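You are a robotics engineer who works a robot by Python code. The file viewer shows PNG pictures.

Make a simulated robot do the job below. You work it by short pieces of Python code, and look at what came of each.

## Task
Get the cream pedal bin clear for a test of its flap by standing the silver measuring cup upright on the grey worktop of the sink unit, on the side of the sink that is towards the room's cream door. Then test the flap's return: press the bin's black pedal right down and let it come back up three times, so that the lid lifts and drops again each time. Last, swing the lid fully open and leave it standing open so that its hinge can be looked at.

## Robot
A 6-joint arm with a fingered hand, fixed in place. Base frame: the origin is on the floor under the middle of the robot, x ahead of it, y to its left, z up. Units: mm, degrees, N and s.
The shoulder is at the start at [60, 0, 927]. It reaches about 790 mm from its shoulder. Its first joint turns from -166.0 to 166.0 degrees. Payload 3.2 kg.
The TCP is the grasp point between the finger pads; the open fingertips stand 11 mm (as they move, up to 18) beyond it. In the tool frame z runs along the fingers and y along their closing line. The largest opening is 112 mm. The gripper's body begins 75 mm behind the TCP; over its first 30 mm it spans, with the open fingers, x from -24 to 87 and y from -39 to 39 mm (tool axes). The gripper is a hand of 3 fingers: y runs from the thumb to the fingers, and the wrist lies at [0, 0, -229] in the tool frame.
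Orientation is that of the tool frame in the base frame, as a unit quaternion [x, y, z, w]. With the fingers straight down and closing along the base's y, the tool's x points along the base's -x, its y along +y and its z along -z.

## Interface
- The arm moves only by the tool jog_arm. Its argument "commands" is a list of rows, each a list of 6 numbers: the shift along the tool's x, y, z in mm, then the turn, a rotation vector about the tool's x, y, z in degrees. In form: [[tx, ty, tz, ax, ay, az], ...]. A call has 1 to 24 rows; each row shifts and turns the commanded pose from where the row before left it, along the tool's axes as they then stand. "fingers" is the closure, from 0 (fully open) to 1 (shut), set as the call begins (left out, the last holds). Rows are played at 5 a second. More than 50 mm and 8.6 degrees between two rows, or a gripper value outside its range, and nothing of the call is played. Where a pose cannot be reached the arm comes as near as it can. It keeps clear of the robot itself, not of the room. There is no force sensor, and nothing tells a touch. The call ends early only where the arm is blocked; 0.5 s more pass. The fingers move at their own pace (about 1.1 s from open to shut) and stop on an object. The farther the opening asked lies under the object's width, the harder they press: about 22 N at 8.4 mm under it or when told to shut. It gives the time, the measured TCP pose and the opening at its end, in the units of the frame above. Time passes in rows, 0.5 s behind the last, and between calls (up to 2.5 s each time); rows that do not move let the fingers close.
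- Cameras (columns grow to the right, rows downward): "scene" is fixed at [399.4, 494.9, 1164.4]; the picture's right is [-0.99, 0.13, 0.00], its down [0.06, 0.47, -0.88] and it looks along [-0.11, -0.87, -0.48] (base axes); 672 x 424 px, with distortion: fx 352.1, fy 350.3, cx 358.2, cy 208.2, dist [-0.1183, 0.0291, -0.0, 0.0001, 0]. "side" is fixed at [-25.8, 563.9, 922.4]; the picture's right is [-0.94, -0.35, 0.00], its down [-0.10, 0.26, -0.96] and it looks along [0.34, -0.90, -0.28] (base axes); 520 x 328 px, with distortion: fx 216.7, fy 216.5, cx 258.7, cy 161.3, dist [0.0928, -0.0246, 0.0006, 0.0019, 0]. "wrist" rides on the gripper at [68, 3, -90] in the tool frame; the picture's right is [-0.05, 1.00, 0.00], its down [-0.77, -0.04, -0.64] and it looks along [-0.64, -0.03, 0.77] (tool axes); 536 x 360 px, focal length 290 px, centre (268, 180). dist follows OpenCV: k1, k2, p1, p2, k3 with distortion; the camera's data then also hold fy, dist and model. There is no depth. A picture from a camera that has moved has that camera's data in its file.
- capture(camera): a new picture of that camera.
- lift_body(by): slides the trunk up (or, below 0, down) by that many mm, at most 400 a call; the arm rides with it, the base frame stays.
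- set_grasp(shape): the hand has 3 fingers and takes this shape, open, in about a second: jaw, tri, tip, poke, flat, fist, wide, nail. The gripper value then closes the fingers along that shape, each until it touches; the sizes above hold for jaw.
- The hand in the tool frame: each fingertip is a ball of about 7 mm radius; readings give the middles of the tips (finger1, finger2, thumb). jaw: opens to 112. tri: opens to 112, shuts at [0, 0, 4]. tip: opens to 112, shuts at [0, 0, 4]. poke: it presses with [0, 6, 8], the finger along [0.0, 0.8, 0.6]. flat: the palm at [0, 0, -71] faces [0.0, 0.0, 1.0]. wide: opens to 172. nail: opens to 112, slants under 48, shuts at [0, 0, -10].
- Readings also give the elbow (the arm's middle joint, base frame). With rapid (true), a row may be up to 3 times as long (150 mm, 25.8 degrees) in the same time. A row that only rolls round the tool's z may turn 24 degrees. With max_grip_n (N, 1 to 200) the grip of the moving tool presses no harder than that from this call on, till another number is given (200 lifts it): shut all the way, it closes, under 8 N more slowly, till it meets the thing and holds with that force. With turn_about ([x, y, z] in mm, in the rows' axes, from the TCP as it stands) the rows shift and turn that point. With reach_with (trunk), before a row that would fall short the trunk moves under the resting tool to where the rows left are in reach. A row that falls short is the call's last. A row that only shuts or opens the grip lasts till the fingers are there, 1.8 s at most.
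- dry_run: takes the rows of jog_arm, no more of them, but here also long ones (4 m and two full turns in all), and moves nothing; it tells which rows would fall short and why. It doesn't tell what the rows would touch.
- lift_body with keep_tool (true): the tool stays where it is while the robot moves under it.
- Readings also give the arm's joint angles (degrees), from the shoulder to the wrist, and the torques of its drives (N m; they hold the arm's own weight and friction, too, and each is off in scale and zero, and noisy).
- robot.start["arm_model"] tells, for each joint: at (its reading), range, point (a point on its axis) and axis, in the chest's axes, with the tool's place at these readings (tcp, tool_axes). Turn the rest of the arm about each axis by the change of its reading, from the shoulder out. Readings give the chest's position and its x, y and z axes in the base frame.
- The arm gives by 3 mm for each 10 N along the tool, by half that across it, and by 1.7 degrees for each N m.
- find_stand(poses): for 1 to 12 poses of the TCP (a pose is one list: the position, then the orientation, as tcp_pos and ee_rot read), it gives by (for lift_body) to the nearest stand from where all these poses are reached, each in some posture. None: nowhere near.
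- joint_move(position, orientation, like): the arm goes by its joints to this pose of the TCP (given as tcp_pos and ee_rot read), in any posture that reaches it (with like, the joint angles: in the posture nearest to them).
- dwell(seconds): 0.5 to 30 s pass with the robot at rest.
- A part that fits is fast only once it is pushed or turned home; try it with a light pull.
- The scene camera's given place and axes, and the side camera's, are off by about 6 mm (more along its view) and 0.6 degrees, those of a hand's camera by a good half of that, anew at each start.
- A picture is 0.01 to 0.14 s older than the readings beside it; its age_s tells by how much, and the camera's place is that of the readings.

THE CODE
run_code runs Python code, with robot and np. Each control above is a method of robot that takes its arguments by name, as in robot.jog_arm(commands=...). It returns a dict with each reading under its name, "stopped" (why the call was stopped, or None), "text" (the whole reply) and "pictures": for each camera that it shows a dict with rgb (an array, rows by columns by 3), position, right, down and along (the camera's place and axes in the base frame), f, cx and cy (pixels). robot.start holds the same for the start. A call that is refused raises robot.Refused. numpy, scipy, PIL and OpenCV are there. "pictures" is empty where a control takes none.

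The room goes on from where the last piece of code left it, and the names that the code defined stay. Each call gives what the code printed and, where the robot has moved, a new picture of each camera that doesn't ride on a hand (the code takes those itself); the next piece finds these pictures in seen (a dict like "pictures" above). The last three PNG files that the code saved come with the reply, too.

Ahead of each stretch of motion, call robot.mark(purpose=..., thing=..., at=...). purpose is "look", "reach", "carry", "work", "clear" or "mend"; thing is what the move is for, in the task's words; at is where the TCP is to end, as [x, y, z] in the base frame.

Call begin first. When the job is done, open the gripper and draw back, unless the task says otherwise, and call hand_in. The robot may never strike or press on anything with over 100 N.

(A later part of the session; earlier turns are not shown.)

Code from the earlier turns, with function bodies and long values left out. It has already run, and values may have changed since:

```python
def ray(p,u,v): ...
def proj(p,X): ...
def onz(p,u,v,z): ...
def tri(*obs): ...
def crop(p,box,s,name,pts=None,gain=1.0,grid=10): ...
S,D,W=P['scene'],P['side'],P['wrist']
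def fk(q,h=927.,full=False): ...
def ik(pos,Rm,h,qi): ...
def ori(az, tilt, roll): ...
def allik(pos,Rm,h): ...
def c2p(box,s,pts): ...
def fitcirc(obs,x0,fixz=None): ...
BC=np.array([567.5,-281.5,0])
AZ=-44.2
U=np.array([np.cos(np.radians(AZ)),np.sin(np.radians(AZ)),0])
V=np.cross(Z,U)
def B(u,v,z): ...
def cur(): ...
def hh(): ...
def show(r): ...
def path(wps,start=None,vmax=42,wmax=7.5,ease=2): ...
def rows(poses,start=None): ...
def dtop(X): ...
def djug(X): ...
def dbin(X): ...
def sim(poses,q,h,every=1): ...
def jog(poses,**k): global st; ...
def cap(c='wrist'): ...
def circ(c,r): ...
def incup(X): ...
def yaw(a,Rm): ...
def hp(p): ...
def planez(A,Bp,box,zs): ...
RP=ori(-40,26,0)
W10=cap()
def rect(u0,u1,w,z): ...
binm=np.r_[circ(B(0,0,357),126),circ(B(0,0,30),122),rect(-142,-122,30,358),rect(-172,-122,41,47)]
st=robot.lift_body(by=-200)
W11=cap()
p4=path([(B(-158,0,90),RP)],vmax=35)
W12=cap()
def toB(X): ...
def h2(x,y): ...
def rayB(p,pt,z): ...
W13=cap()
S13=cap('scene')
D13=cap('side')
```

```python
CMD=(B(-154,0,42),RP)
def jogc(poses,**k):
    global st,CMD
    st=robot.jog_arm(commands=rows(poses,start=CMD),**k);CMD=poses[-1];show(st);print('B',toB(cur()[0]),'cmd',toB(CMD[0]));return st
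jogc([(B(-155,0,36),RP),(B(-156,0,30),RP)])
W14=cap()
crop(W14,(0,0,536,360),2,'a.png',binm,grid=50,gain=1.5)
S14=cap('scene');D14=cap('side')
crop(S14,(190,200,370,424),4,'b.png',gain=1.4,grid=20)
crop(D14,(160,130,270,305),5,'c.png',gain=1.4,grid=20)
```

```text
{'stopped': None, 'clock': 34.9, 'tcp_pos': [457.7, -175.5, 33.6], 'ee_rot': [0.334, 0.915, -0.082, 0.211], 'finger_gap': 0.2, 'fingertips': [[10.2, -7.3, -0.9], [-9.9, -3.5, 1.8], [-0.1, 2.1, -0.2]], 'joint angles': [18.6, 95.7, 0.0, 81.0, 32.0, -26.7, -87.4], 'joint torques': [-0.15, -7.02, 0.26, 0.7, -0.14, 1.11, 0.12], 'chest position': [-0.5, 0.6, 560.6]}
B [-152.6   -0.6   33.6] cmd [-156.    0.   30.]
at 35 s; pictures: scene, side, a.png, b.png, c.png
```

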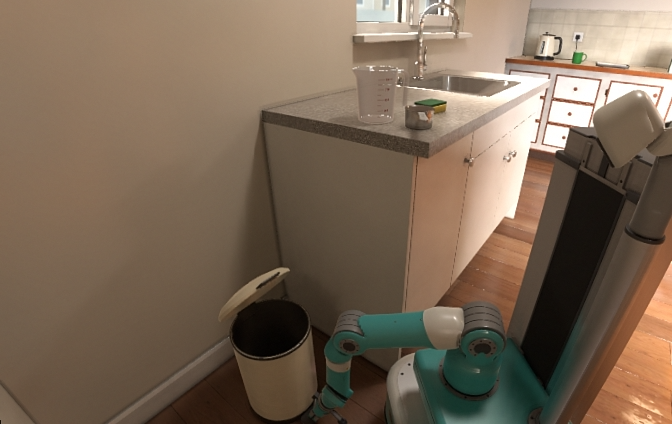

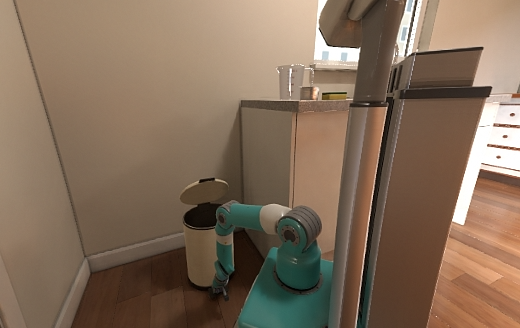

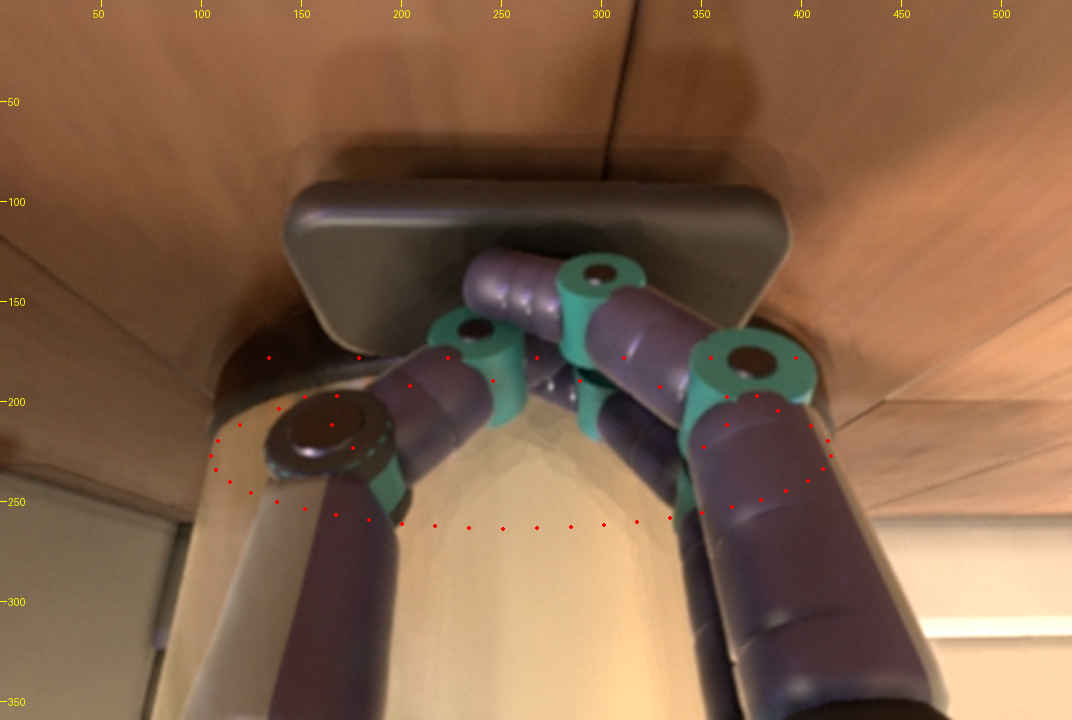

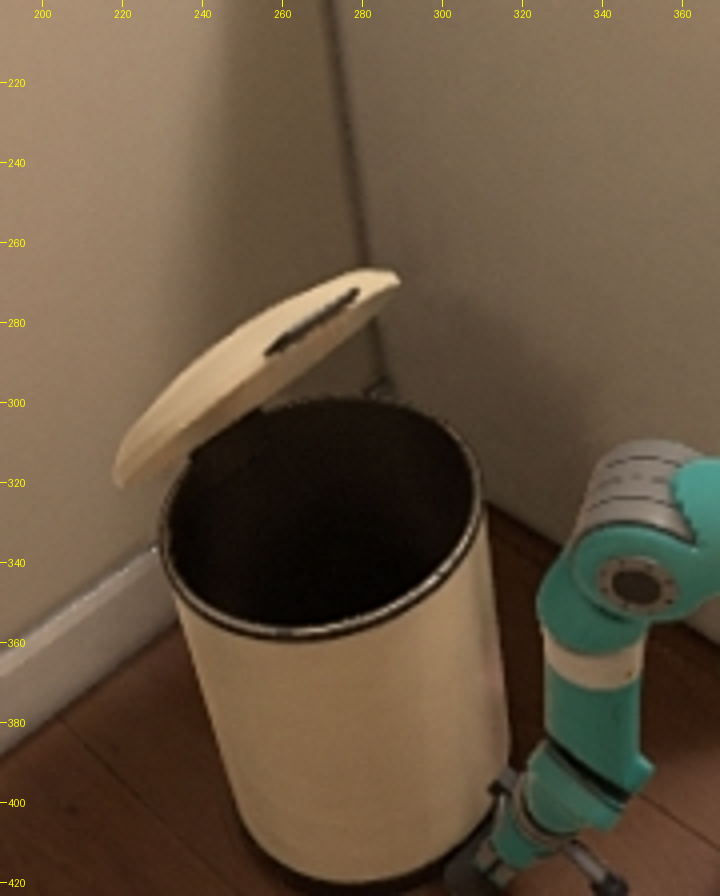

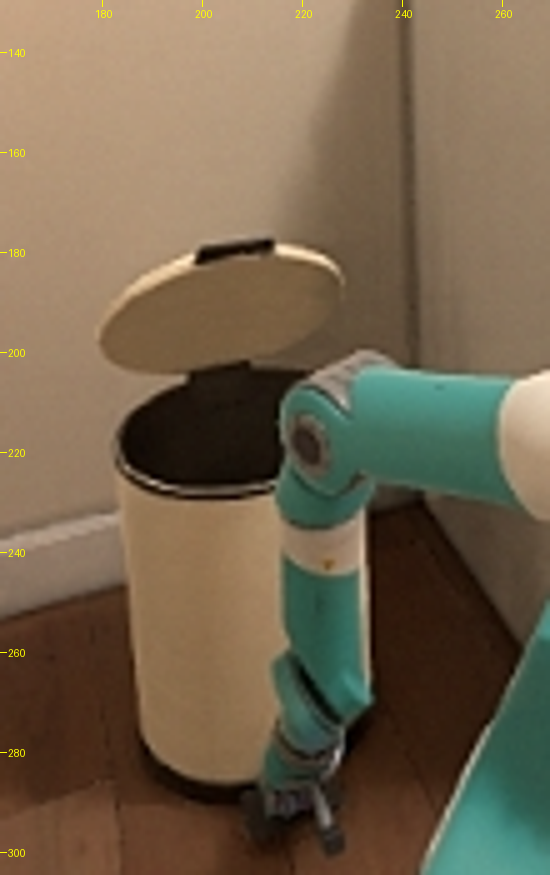

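```python
HG=np.array([130.,350.])
def lidang(p,u,v):
    best=min((np.linalg.norm(proj(p,B(HG[0]-273*np.cos(a),0,HG[1]+273*np.sin(a)))[0]-[u,v]),np.degrees(a)) for a in np.radians(np.arange(-5,130,.25)))
    return best
def tabpos(Sp,Dp):
    out=[]
    g=Sp['rgb'].astype(float).mean(2)
    return out
print(lidang(S14,267,279.5),lidang(D14,206,178.5),toB(tri((S14,267,279.5),(D14,206.3,178.5))[0]))
jogc([(B(-156,0,26),RP),(B(-156,0,22),RP)])
W15=cap()
crop(W15,(0,0,536,360),2,'a.png',binm,grid=50,gain=1.5)
S15=cap('scene');D15=cap('side')
crop(S15,(190,200,370,424),4,'b.png',gain=1.4,grid=20)
crop(D15,(160,130,270,305),5,'c.png',gain=1.4,grid=20)
```

```text
(np.float64(4.0796648719076485), np.float64(50.75)) (np.float64(1.608199717755045), np.float64(50.25000000000001)) [-34.4   4.9 554. ]
{'stopped': None, 'clock': 35.8, 'tcp_pos': [456.8, -174.1, 24.9], 'ee_rot': [0.334, 0.915, -0.081, 0.211], 'finger_gap': 0.2, 'fingertips': [[9.5, -5.7, -1.3], [-9.9, -3.5, 1.8], [0.9, 1.8, 1.0]], 'joint angles': [18.6, 97.4, 0.0, 79.1, 32.1, -26.5, -87.6], 'joint torques': [-0.4, -7.61, 0.21, 0.66, -0.07, 0.83, 0.1], 'chest position': [-0.5, 0.6, 560.7]}
B [-154.2   -0.2   24.9] cmd [-156.    0.   22.]
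at 36 s; pictures: scene, side, a.png, b.png, c.png
```

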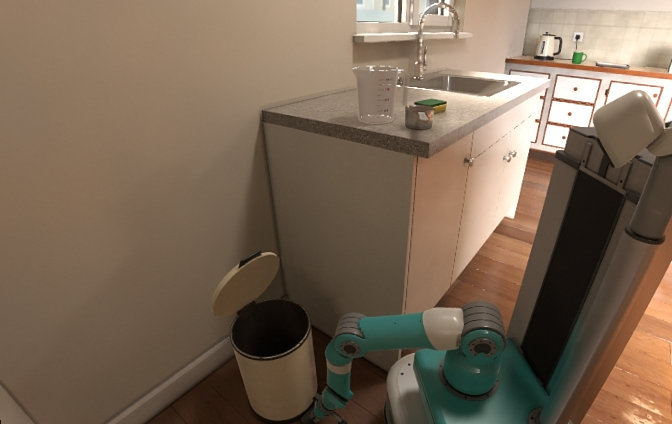

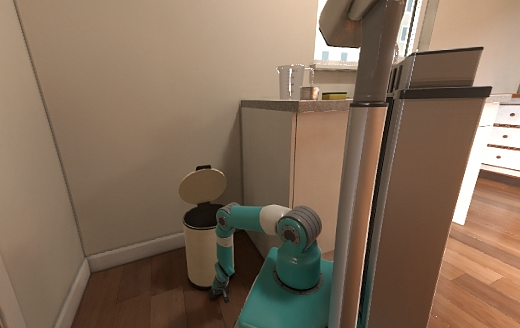

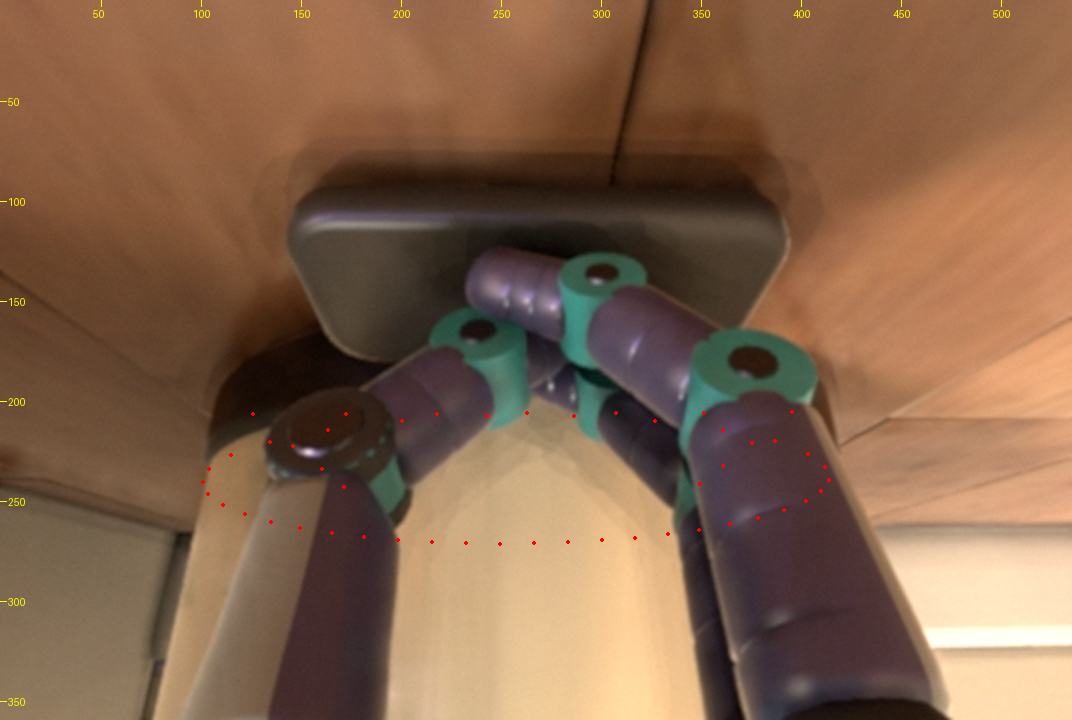

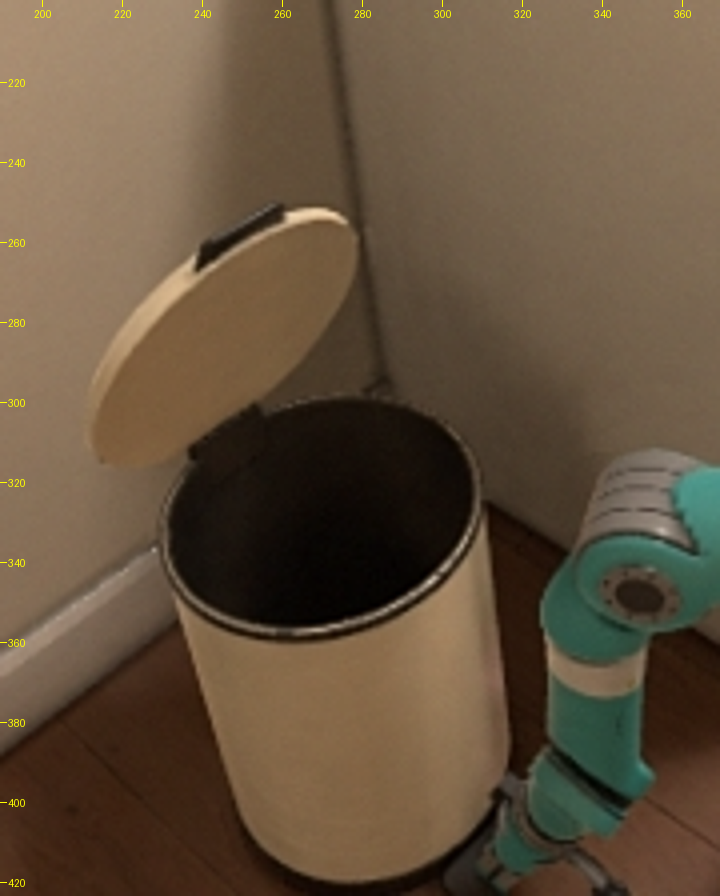

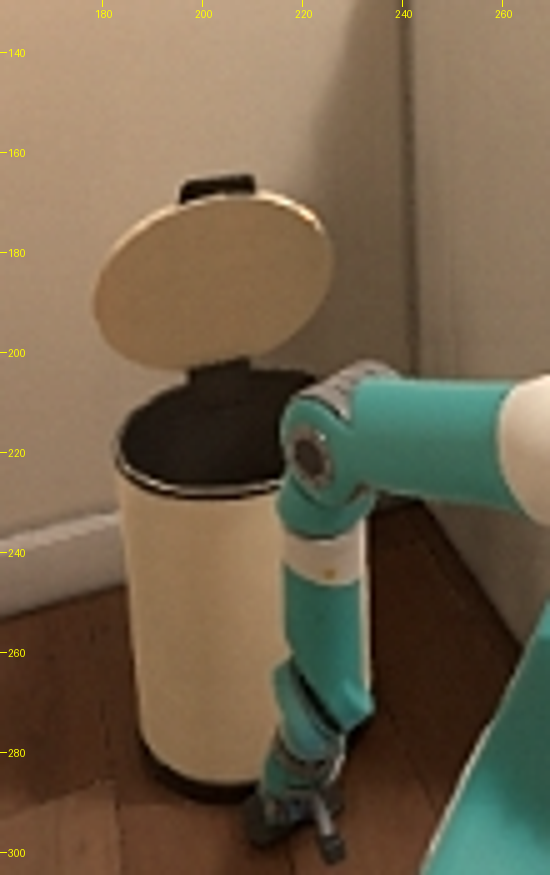

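```python
print(lidang(S15,249.3,255),lidang(D15,202.3,164.5),toB(tri((S15,249.3,255),(D15,202.3,164.5))[0]))
jogc([(B(-156,0,19),RP),(B(-156,0,17),RP)])
W16=cap()
crop(W16,(0,0,536,360),2,'a.png',binm,grid=50,gain=1.5)
S16=cap('scene');D16=cap('side')
crop(S16,(190,200,370,424),4,'b.png',gain=1.4,grid=20)
crop(D16,(160,130,270,305),5,'c.png',gain=1.4,grid=20)
```

```text
(np.float64(1.350638416194863), np.float64(68.75)) (np.float64(1.077950272957061), np.float64(69.75)) [ 25.8   6.9 607.9]
{'stopped': None, 'clock': 36.8, 'tcp_pos': [458.3, -173.1, 24.5], 'ee_rot': [0.334, 0.915, -0.081, 0.212], 'finger_gap': 0.2, 'fingertips': [[10.2, -6.6, -2.5], [-9.9, -3.5, 1.8], [0.9, 1.6, 0.5]], 'joint angles': [18.5, 97.7, 0.0, 78.7, 32.4, -26.4, -87.8], 'joint torques': [-0.41, -2.8, 0.5, 1.45, -0.01, 1.69, 0.07], 'chest position': [-1.7, 1.0, 560.0]}
B [-153.9    1.6   24.5] cmd [-156.    0.   17.]
at 37 s; pictures: scene, side, a.png, b.png, c.png
```

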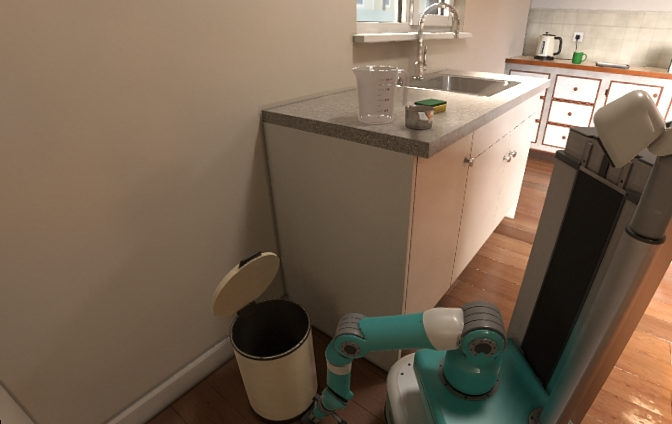

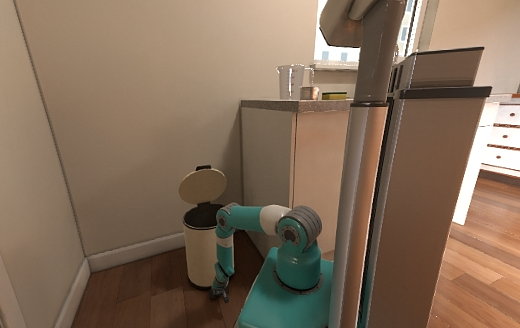

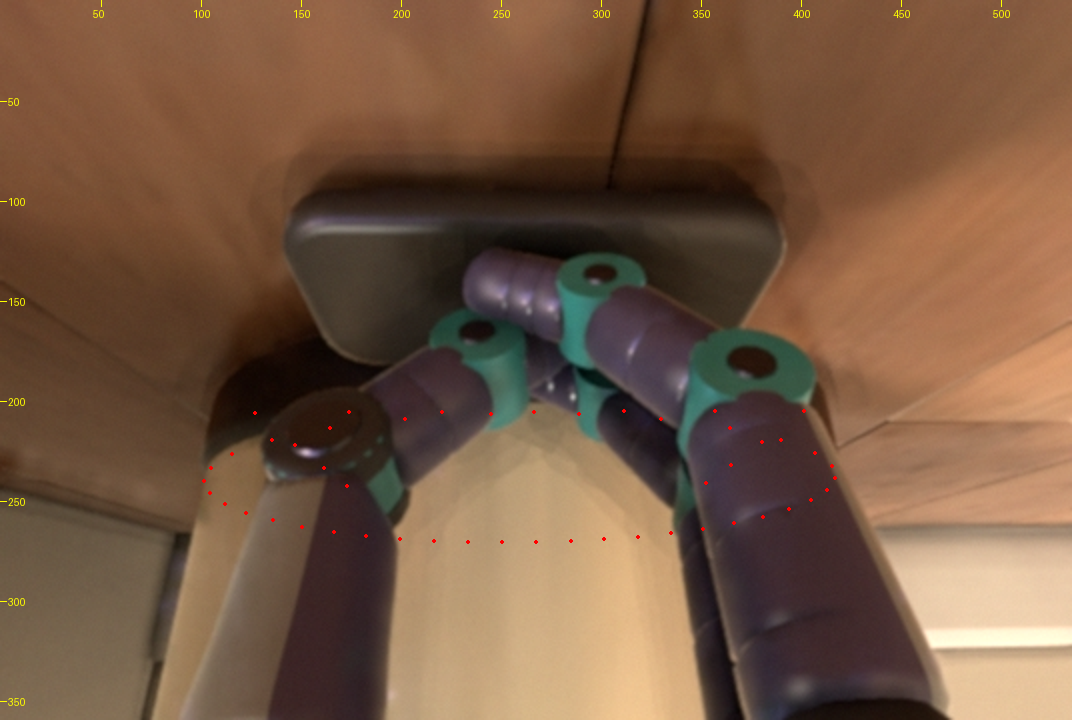

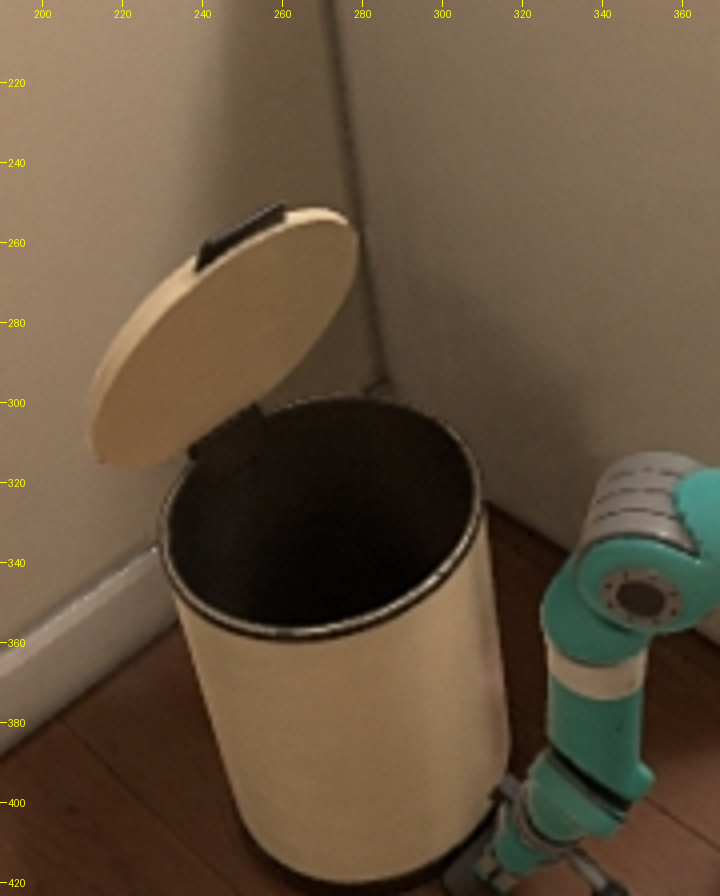

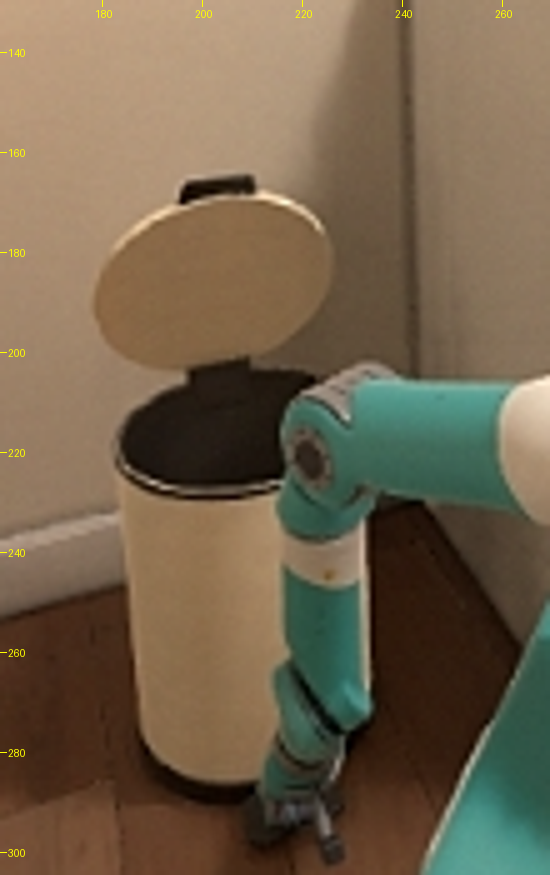

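```python
UP=[(B(u,0,z),RP) for u,z in [(-156,26),(-156,36),(-155,46),(-154,55),(-154,63),(-154,70)]]
jogc(UP)
W17=cap()
crop(W17,(0,0,536,360),2,'a.png',binm,grid=50,gain=1.5)
S17=cap('scene')
crop(S17,(190,200,370,424),4,'b.png',gain=1.4,grid=20)
```

```text
{'stopped': None, 'clock': 38.4, 'tcp_pos': [457.7, -173.6, 70.7], 'ee_rot': [0.334, 0.916, -0.079, 0.21], 'finger_gap': 0.2, 'fingertips': [[9.7, -3.9, 1.7], [-9.9, -3.5, 1.8], [0.5, 3.0, 0.0]], 'joint angles': [18.7, 88.4, 0.0, 89.7, 30.6, -28.0, -85.3], 'joint torques': [0.51, -12.5, 0.09, -0.98, 0.05, -0.1, -0.03], 'chest position': [0.3, 0.2, 558.3]}
B [-153.9    0.8   70.7] cmd [-154.    0.   70.]
at 39 s; pictures: scene, side, a.png, b.png
```

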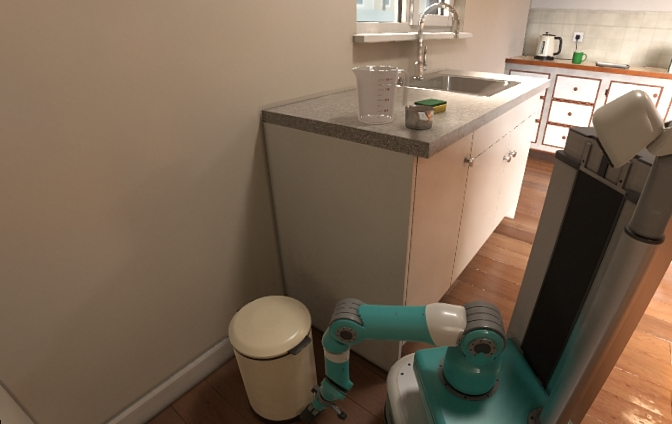

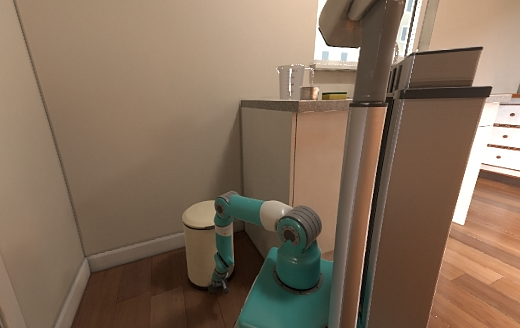

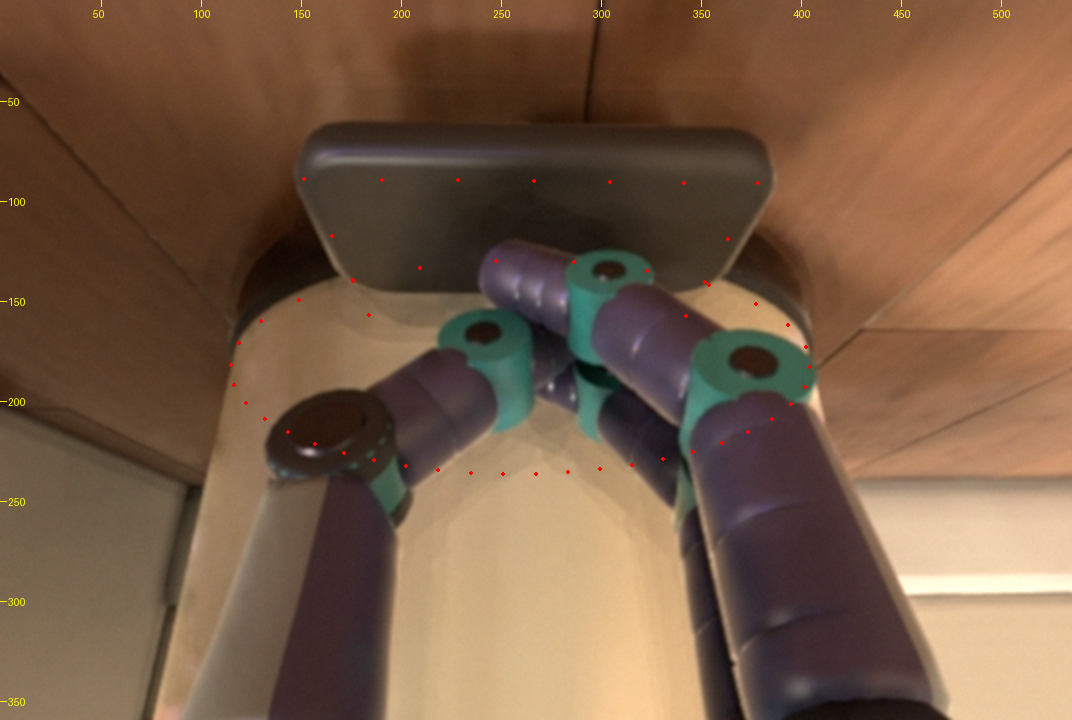

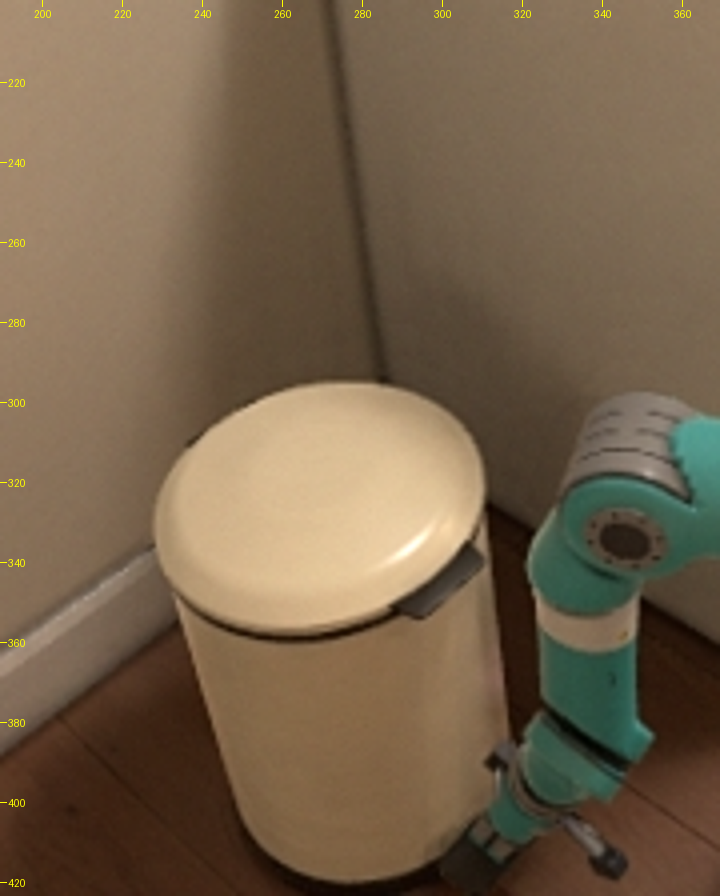

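```python
DN=[(B(u,0,z),RP) for u,z in [(-154,61),(-154,52),(-154,44),(-155,37),(-156,30),(-156,25),(-156,21),(-156,19)]]
jogc(DN)
crop(cap('scene'),(190,200,370,424),4,'a.png',gain=1.4,grid=20)
jogc(UP)
crop(cap('scene'),(190,200,370,424),4,'b.png',gain=1.4,grid=20)
```

```text
{'stopped': None, 'clock': 42.9, 'tcp_pos': [459.6, -173.5, 24.4], 'ee_rot': [0.334, 0.915, -0.081, 0.212], 'finger_gap': 0.2, 'fingertips': [[10.0, -5.1, -1.3], [-9.9, -3.5, 1.8], [0.5, 3.0, 0.0]], 'joint angles': [18.5, 97.6, 0.0, 78.6, 32.4, -26.1, -88.1], 'joint torques': [1.31, -3.91, 0.09, 2.03, 0.26, 1.56, 0.06], 'chest position': [-0.3, 0.6, 561.0]}
B [-152.6    2.2   24.4] cmd [-156.    0.   19.]
{'stopped': None, 'clock': 44.6, 'tcp_pos': [457.5, -174.2, 69.4], 'ee_rot': [0.334, 0.915, -0.079, 0.21], 'finger_gap': 0.2, 'fingertips': [[9.4, -4.0, 1.9], [-9.9, -3.5, 1.8], [0.5, 3.0, 0.0]], 'joint angles': [18.7, 88.3, 0.0, 89.7, 30.6, -28.0, -85.3], 'joint torques': [0.05, -12.39, 0.24, -1.17, 0.03, -0.13, 0.0], 'chest position': [-0.7, -1.2, 561.3]}
B [-153.7    0.2   69.4] cmd [-154.    0.   70.]
at 45 s; pictures: scene, side, a.png, b.png
```

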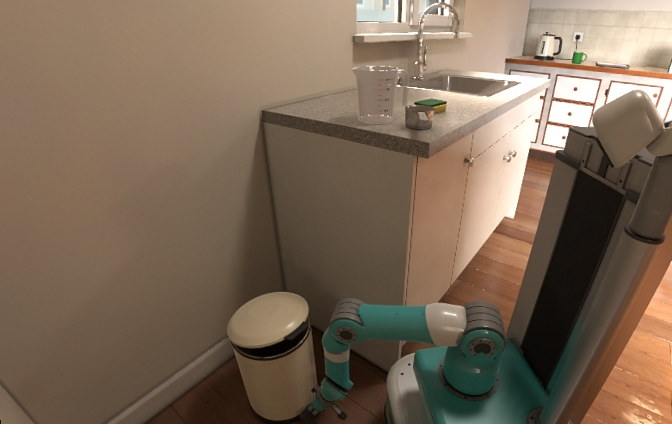

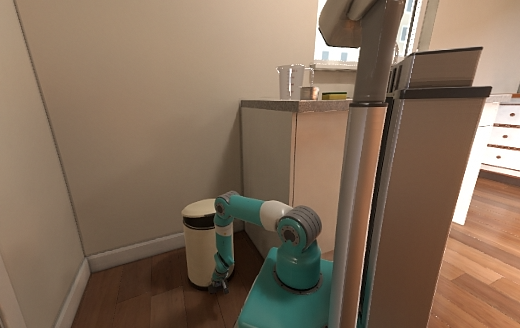

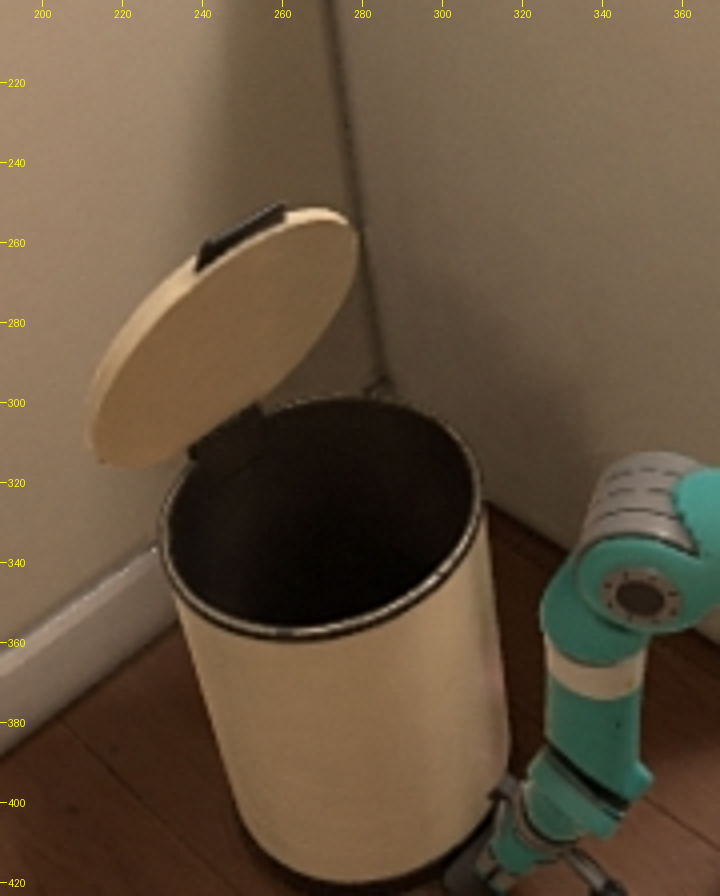

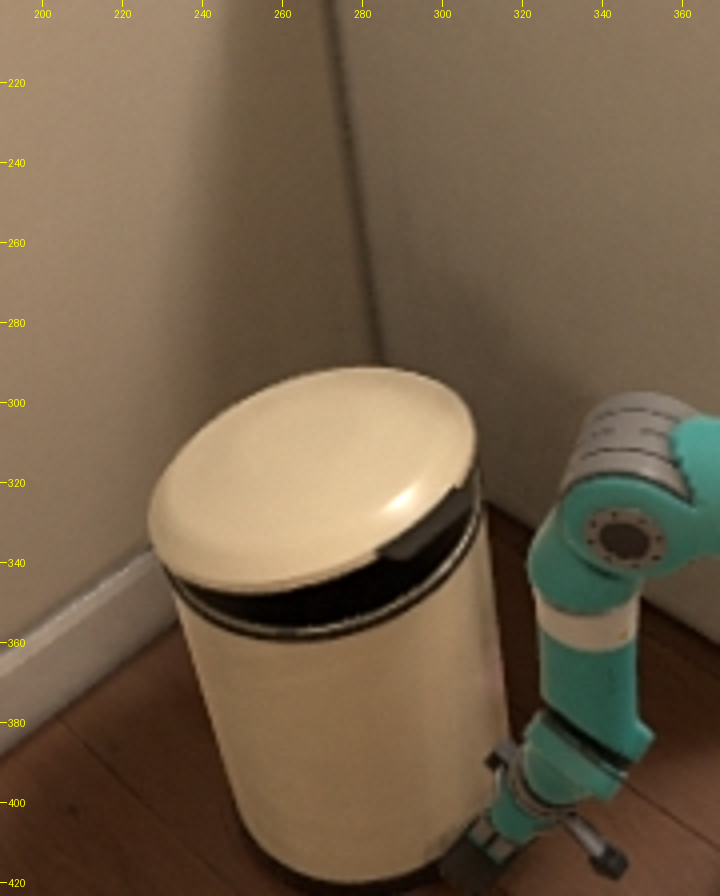

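```python
r=robot.capture(camera='scene');print(r.get('clock'))
S18=r['pictures']['scene']
def liddiff(p): return np.abs(p['rgb'][290:365,228:312].astype(float)-S17['rgb'][290:365,228:312]).mean()
print(liddiff(S18),liddiff(seen['scene']))
crop(S18,(190,200,370,424),4,'b.png',gain=1.4,grid=20)
```

```text
None
0.8666666666666667 24.78253968253968
at 47 s; pictures: b.png
```

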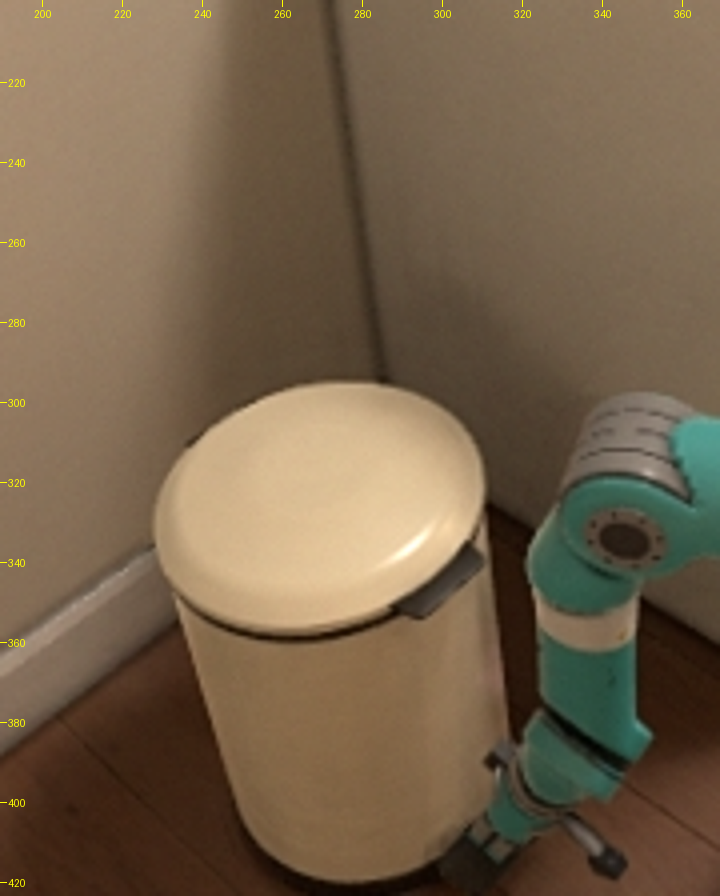

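```python
jogc(DN)
crop(cap('scene'),(190,200,370,424),4,'a.png',gain=1.4,grid=20)
jogc(UP)
```

```text
{'stopped': None, 'clock': 50.4, 'tcp_pos': [460.3, -174.1, 25.2], 'ee_rot': [0.334, 0.915, -0.081, 0.212], 'finger_gap': 0.2, 'fingertips': [[10.9, -6.0, -0.7], [-9.9, -3.5, 1.8], [0.5, 3.0, 0.0]], 'joint angles': [18.5, 97.5, 0.0, 78.7, 32.3, -26.2, -88.0], 'joint torques': [1.78, -3.45, 0.22, 2.25, 0.36, 1.74, 0.0], 'chest position': [0.5, 0.3, 560.1]}
B [-151.7    2.3   25.2] cmd [-156.    0.   19.]
{'stopped': None, 'clock': 52.3, 'tcp_pos': [459.0, -174.6, 69.9], 'ee_rot': [0.332, 0.916, -0.079, 0.21], 'finger_gap': 0.2, 'fingertips': [[10.1, -4.1, 0.5], [-9.9, -3.5, 1.8], [0.5, 3.0, 0.0]], 'joint angles': [18.8, 88.3, 0.0, 89.7, 30.6, -27.9, -85.4], 'joint torques': [0.41, -11.71, 0.29, -1.25, 0.03, -0.19, 0.0], 'chest position': [0.6, 0.3, 561.1]}
B [-152.3    1.    69.9] cmd [-154.    0.   70.]
at 52 s; pictures: scene, side, a.png
```

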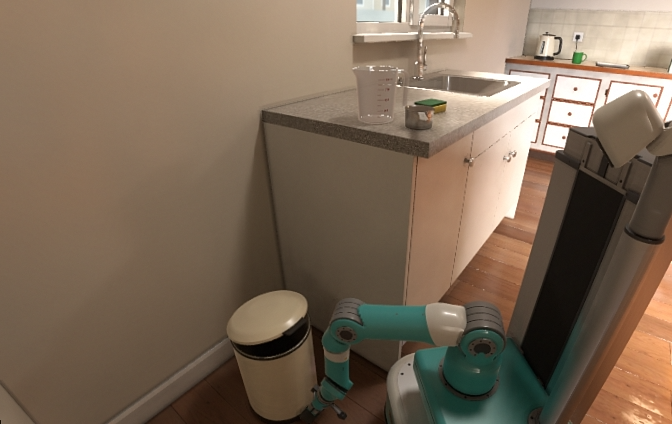

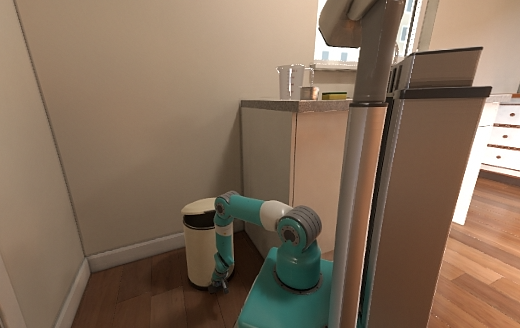

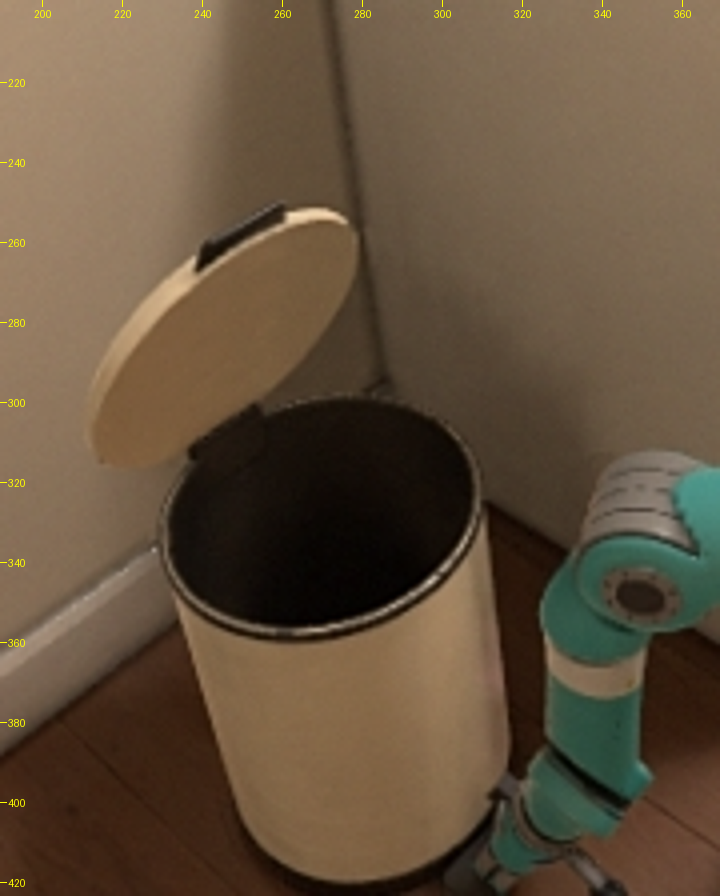

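```python
S19=cap('scene');print('lid diff to shut',liddiff(S19))
print('tab shut S+D',toB(tri((S,302.8,346.7),(D,215.3,226))[0]))
print('hinge ends',toB(tri((S15,236.5,311),(D15,196.7,203.5))[0]),toB(tri((S15,254,300.5),(D15,208.5,201))[0]))
RL=ori(AZ,78,0)
p5=path([(B(-165,0,150),ori(-41,42,0)),(B(-163,0,250),ori(-43,67,0)),(B(-143,0,310),RL)],start=CMD,vmax=40)
q=sim(p5,st['joint angles'],hh())
print(robot.dry_run(commands=rows(p5,start=CMD))['text'])
HG=np.array([130.,348.])
def swing(a):
    r=np.interp(a,[0,10,50,120],[265,264,245,240]);t=np.radians(a)
    Rm=ori(np.interp(a,[0,60,110],[AZ,AZ,-40]),np.interp(a,[0,30,80,120],[78,78,88,88]),0)
    c=B(HG[0]-r*np.cos(t)-7*np.sin(t),0,HG[1]+r*np.sin(t)-7*np.cos(t))
    return (c-Rm@np.array([-10,-3.5*0,2.]),Rm)
sw=[swing(a) for a in range(0,116,10)]
q=sim(sw,q,hh())
print([toB(s[0]) for s in sw])
```

```text
lid diff to shut 0.8726984126984128
tab shut S+D [-139.6   -0.6  358.6]
hinge ends [119.1  34.  361.6] [107.  -27.9 368.2]
0 [ 456. -173.   82.] [ 18.  87.   0.  94.  30. -33. -81.] 0.0 arm top/jug/bin [247, 370, 87] tcp [305, 361, 30] cam [297, 384, 138]
1 [ 453. -170.  105.] [ 17.  84.   0. 101.  32. -43. -76.] 0.0 arm top/jug/bin [251, 373, 99] tcp [305, 362, 34] cam [298, 387, 145]
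2 [ 450. -167.  137.] [ 14.  80.   0. 109.  37. -56. -70.] 0.0 arm top/jug/bin [256, 378, 114] tcp [305, 363, 39] cam [299, 390, 151]
3 [ 449. -166.  167.] [ 12.  78.   0. 114.  43. -67. -64.] 0.0 arm top/jug/bin [260, 382, 125] tcp [305, 363, 39] cam [299, 392, 152]
4 [ 449. -167.  192.] [ 10.  78.   0. 118.  49. -78. -59.] 0.0 arm top/jug/bin [264, 386, 134] tcp [305, 363, 39] cam [300, 392, 151]
5 [ 450. -167.  217.] [  8.  77.   0. 121.  56. -89. -53.] 0.0 arm top/jug/bin [269, 389, 141] tcp [305, 362, 38] cam [302, 392, 148]
6 [ 450. -168.  244.] [  6.  77.   0. 123.  64. -99. -48.] 0.0 arm top/jug/bin [273, 392, 147] tcp [305, 362, 37] cam [303, 391, 143]
7 [ 455. -172.  277.] [   5.   75.    0.  125.   70. -107.  -44.] 0.0 arm top/jug/bin [274, 393, 145] tcp [305, 361, 31] cam [304, 388, 131]
8 [ 462. -179.  299.] [   6.   74.    0.  125.   73. -111.  -43.] 0.0 arm top/jug/bin [273, 391, 138] tcp [305, 360, 22] cam [305, 384, 118]
9 [ 465. -182.  310.] [   6.   73.    0.  125.   74. -112.  -42.] 0.0 arm top/jug/bin [273, 390, 134] tcp [305, 359, 17] cam [305, 382, 112]
every row is in reach
fingertips at the last pose, as now bent (base frame): [[464.0, -183.0, 300.0], [468.0, -186.0, 319.0], [469.0, -179.0, 310.0]]
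0 [ 468. -185.  332.] [   7.   68.    0.  128.   72. -110.  -45.] 0.0 arm top/jug/bin [272, 388, 130] tcp [305, 359, 13] cam [305, 380, 108]
1 [ 471. -187.  378.] [   7.   58.    0.  133.   69. -105.  -50.] 0.0 arm top/jug/bin [270, 387, 127] tcp [305, 358, 9] cam [305, 379, 104]
2 [ 481. -198.  421.] [  9.  49.   0. 134.  64. -97. -59.] 0.0 arm top/jug/bin [267, 382, 122] tcp [304, 357, 26] cam [305, 375, 89]
3 [ 497. -213.  460.] [ 12.  41.   0. 133.  58. -86. -69.] 0.0 arm top/jug/bin [261, 375, 127] tcp [304, 356, 65] cam [305, 369, 67]
4 [ 518. -233.  494.] [ 14.  37.   0. 128.  55. -79. -76.] 0.0 arm top/jug/bin [255, 367, 134] tcp [304, 356, 99] cam [305, 362, 50]
5 [ 542. -256.  522.] [ 17.  36.   0. 121.  51. -73. -81.] 0.0 arm top/jug/bin [249, 361, 146] tcp [304, 359, 127] cam [305, 357, 58]
6 [ 567. -281.  546.] [ 20.  37.   0. 113.  48. -67. -86.] 0.0 arm top/jug/bin [242, 357, 164] tcp [304, 364, 151] cam [304, 355, 80]
7 [ 594. -308.  565.] [ 22.  39.   0. 104.  43. -61. -90.] 0.0 arm top/jug/bin [234, 354, 178] tcp [304, 374, 170] cam [303, 356, 95]
8 [ 624. -336.  576.] [ 25.  44.   0.  92.  39. -55. -92.] 0.0 arm top/jug/bin [227, 346, 185] tcp [304, 387, 181] cam [301, 361, 104]
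9 [ 654. -366.  580.] [ 27.  50.   0.  79.  36. -45. -97.] 0.0 arm top/jug/bin [220, 333, 189] tcp [303, 404, 185] cam [300, 370, 108]
10 [ 684. -395.  577.] [  29.   59.    0.   61.   34.  -35. -102.] 0.0 arm top/jug/bin [215, 321, 186] tcp [303, 424, 186] cam [299, 383, 105]
11 [ 713. -423.  567.] [  30.   72.    0.   34.   40.  -21. -118.] 0.0 arm top/jug/bin [210, 311, 176] tcp [303, 446, 188] cam [297, 399, 95]
[array([-139. ,    0. ,  331.6]), array([-135.2,   -0. ,  377.6]), array([-120. ,    0. ,  420.7]), array([-97.9,   0. , 459.8]), array([-69.5,   0. , 493.7]), array([-36.2,   0. , 521.6]), array([ -1.2,  -0. , 546.3]), array([ 37.4,  -0. , 564.7]), array([ 7.86e+01, -1.00e-01,  5.76e+02]), array([ 1.207e+02, -1.000e-01,  5.802e+02]), array([ 1.627e+02, -1.000e-01,  5.771e+02]), array([ 2.034e+02, -2.000e-01,  5.667e+02])]
at 54 s; pictures: scene, side
```

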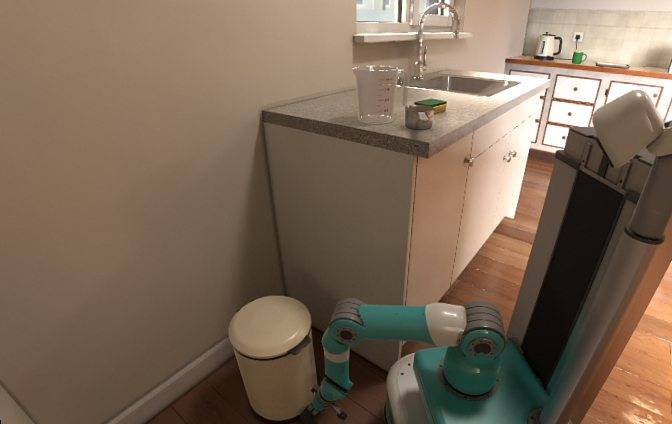

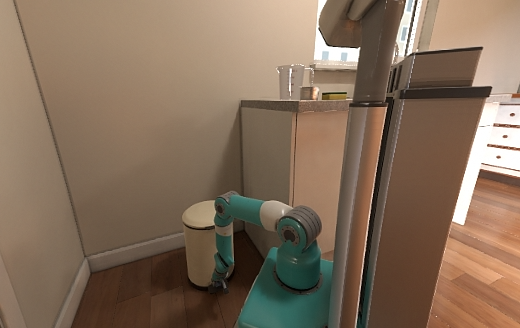

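```python
robot.mark(purpose='reach',thing="bin's lid",at=B(-139,0,331).round().tolist())
jogc(p5)
W20=cap()
binm=np.r_[circ(B(0,0,350),126),rect(-143,-126,30,350)]
crop(W20,(0,0,536,360),2,'a.png',binm,grid=50,gain=1.3)
crop(cap('scene'),(250,300,370,410),8,'b.png',gain=1.4,grid=20)
crop(cap('side'),(170,190,270,280),8,'c.png',gain=1.4,grid=20)
```

```text
{'stopped': None, 'clock': 56.9, 'tcp_pos': [466.6, -181.6, 309.8], 'ee_rot': [0.29, 0.721, -0.239, 0.581], 'finger_gap': 0.2, 'fingertips': [[10.1, -4.1, 0.5], [-9.9, -3.5, 1.8], [0.5, 3.0, 0.0]], 'joint angles': [5.7, 72.6, 0.0, 124.4, 73.9, -111.4, -43.7], 'joint torques': [0.2, -10.78, 0.25, -0.06, 0.19, -0.38, 0.05], 'chest position': [0.6, 0.3, 561.1]}
B [-142.     1.3  309.8] cmd [-143.    0.  310.]
at 57 s; pictures: scene, side, a.png, b.png, c.png
```

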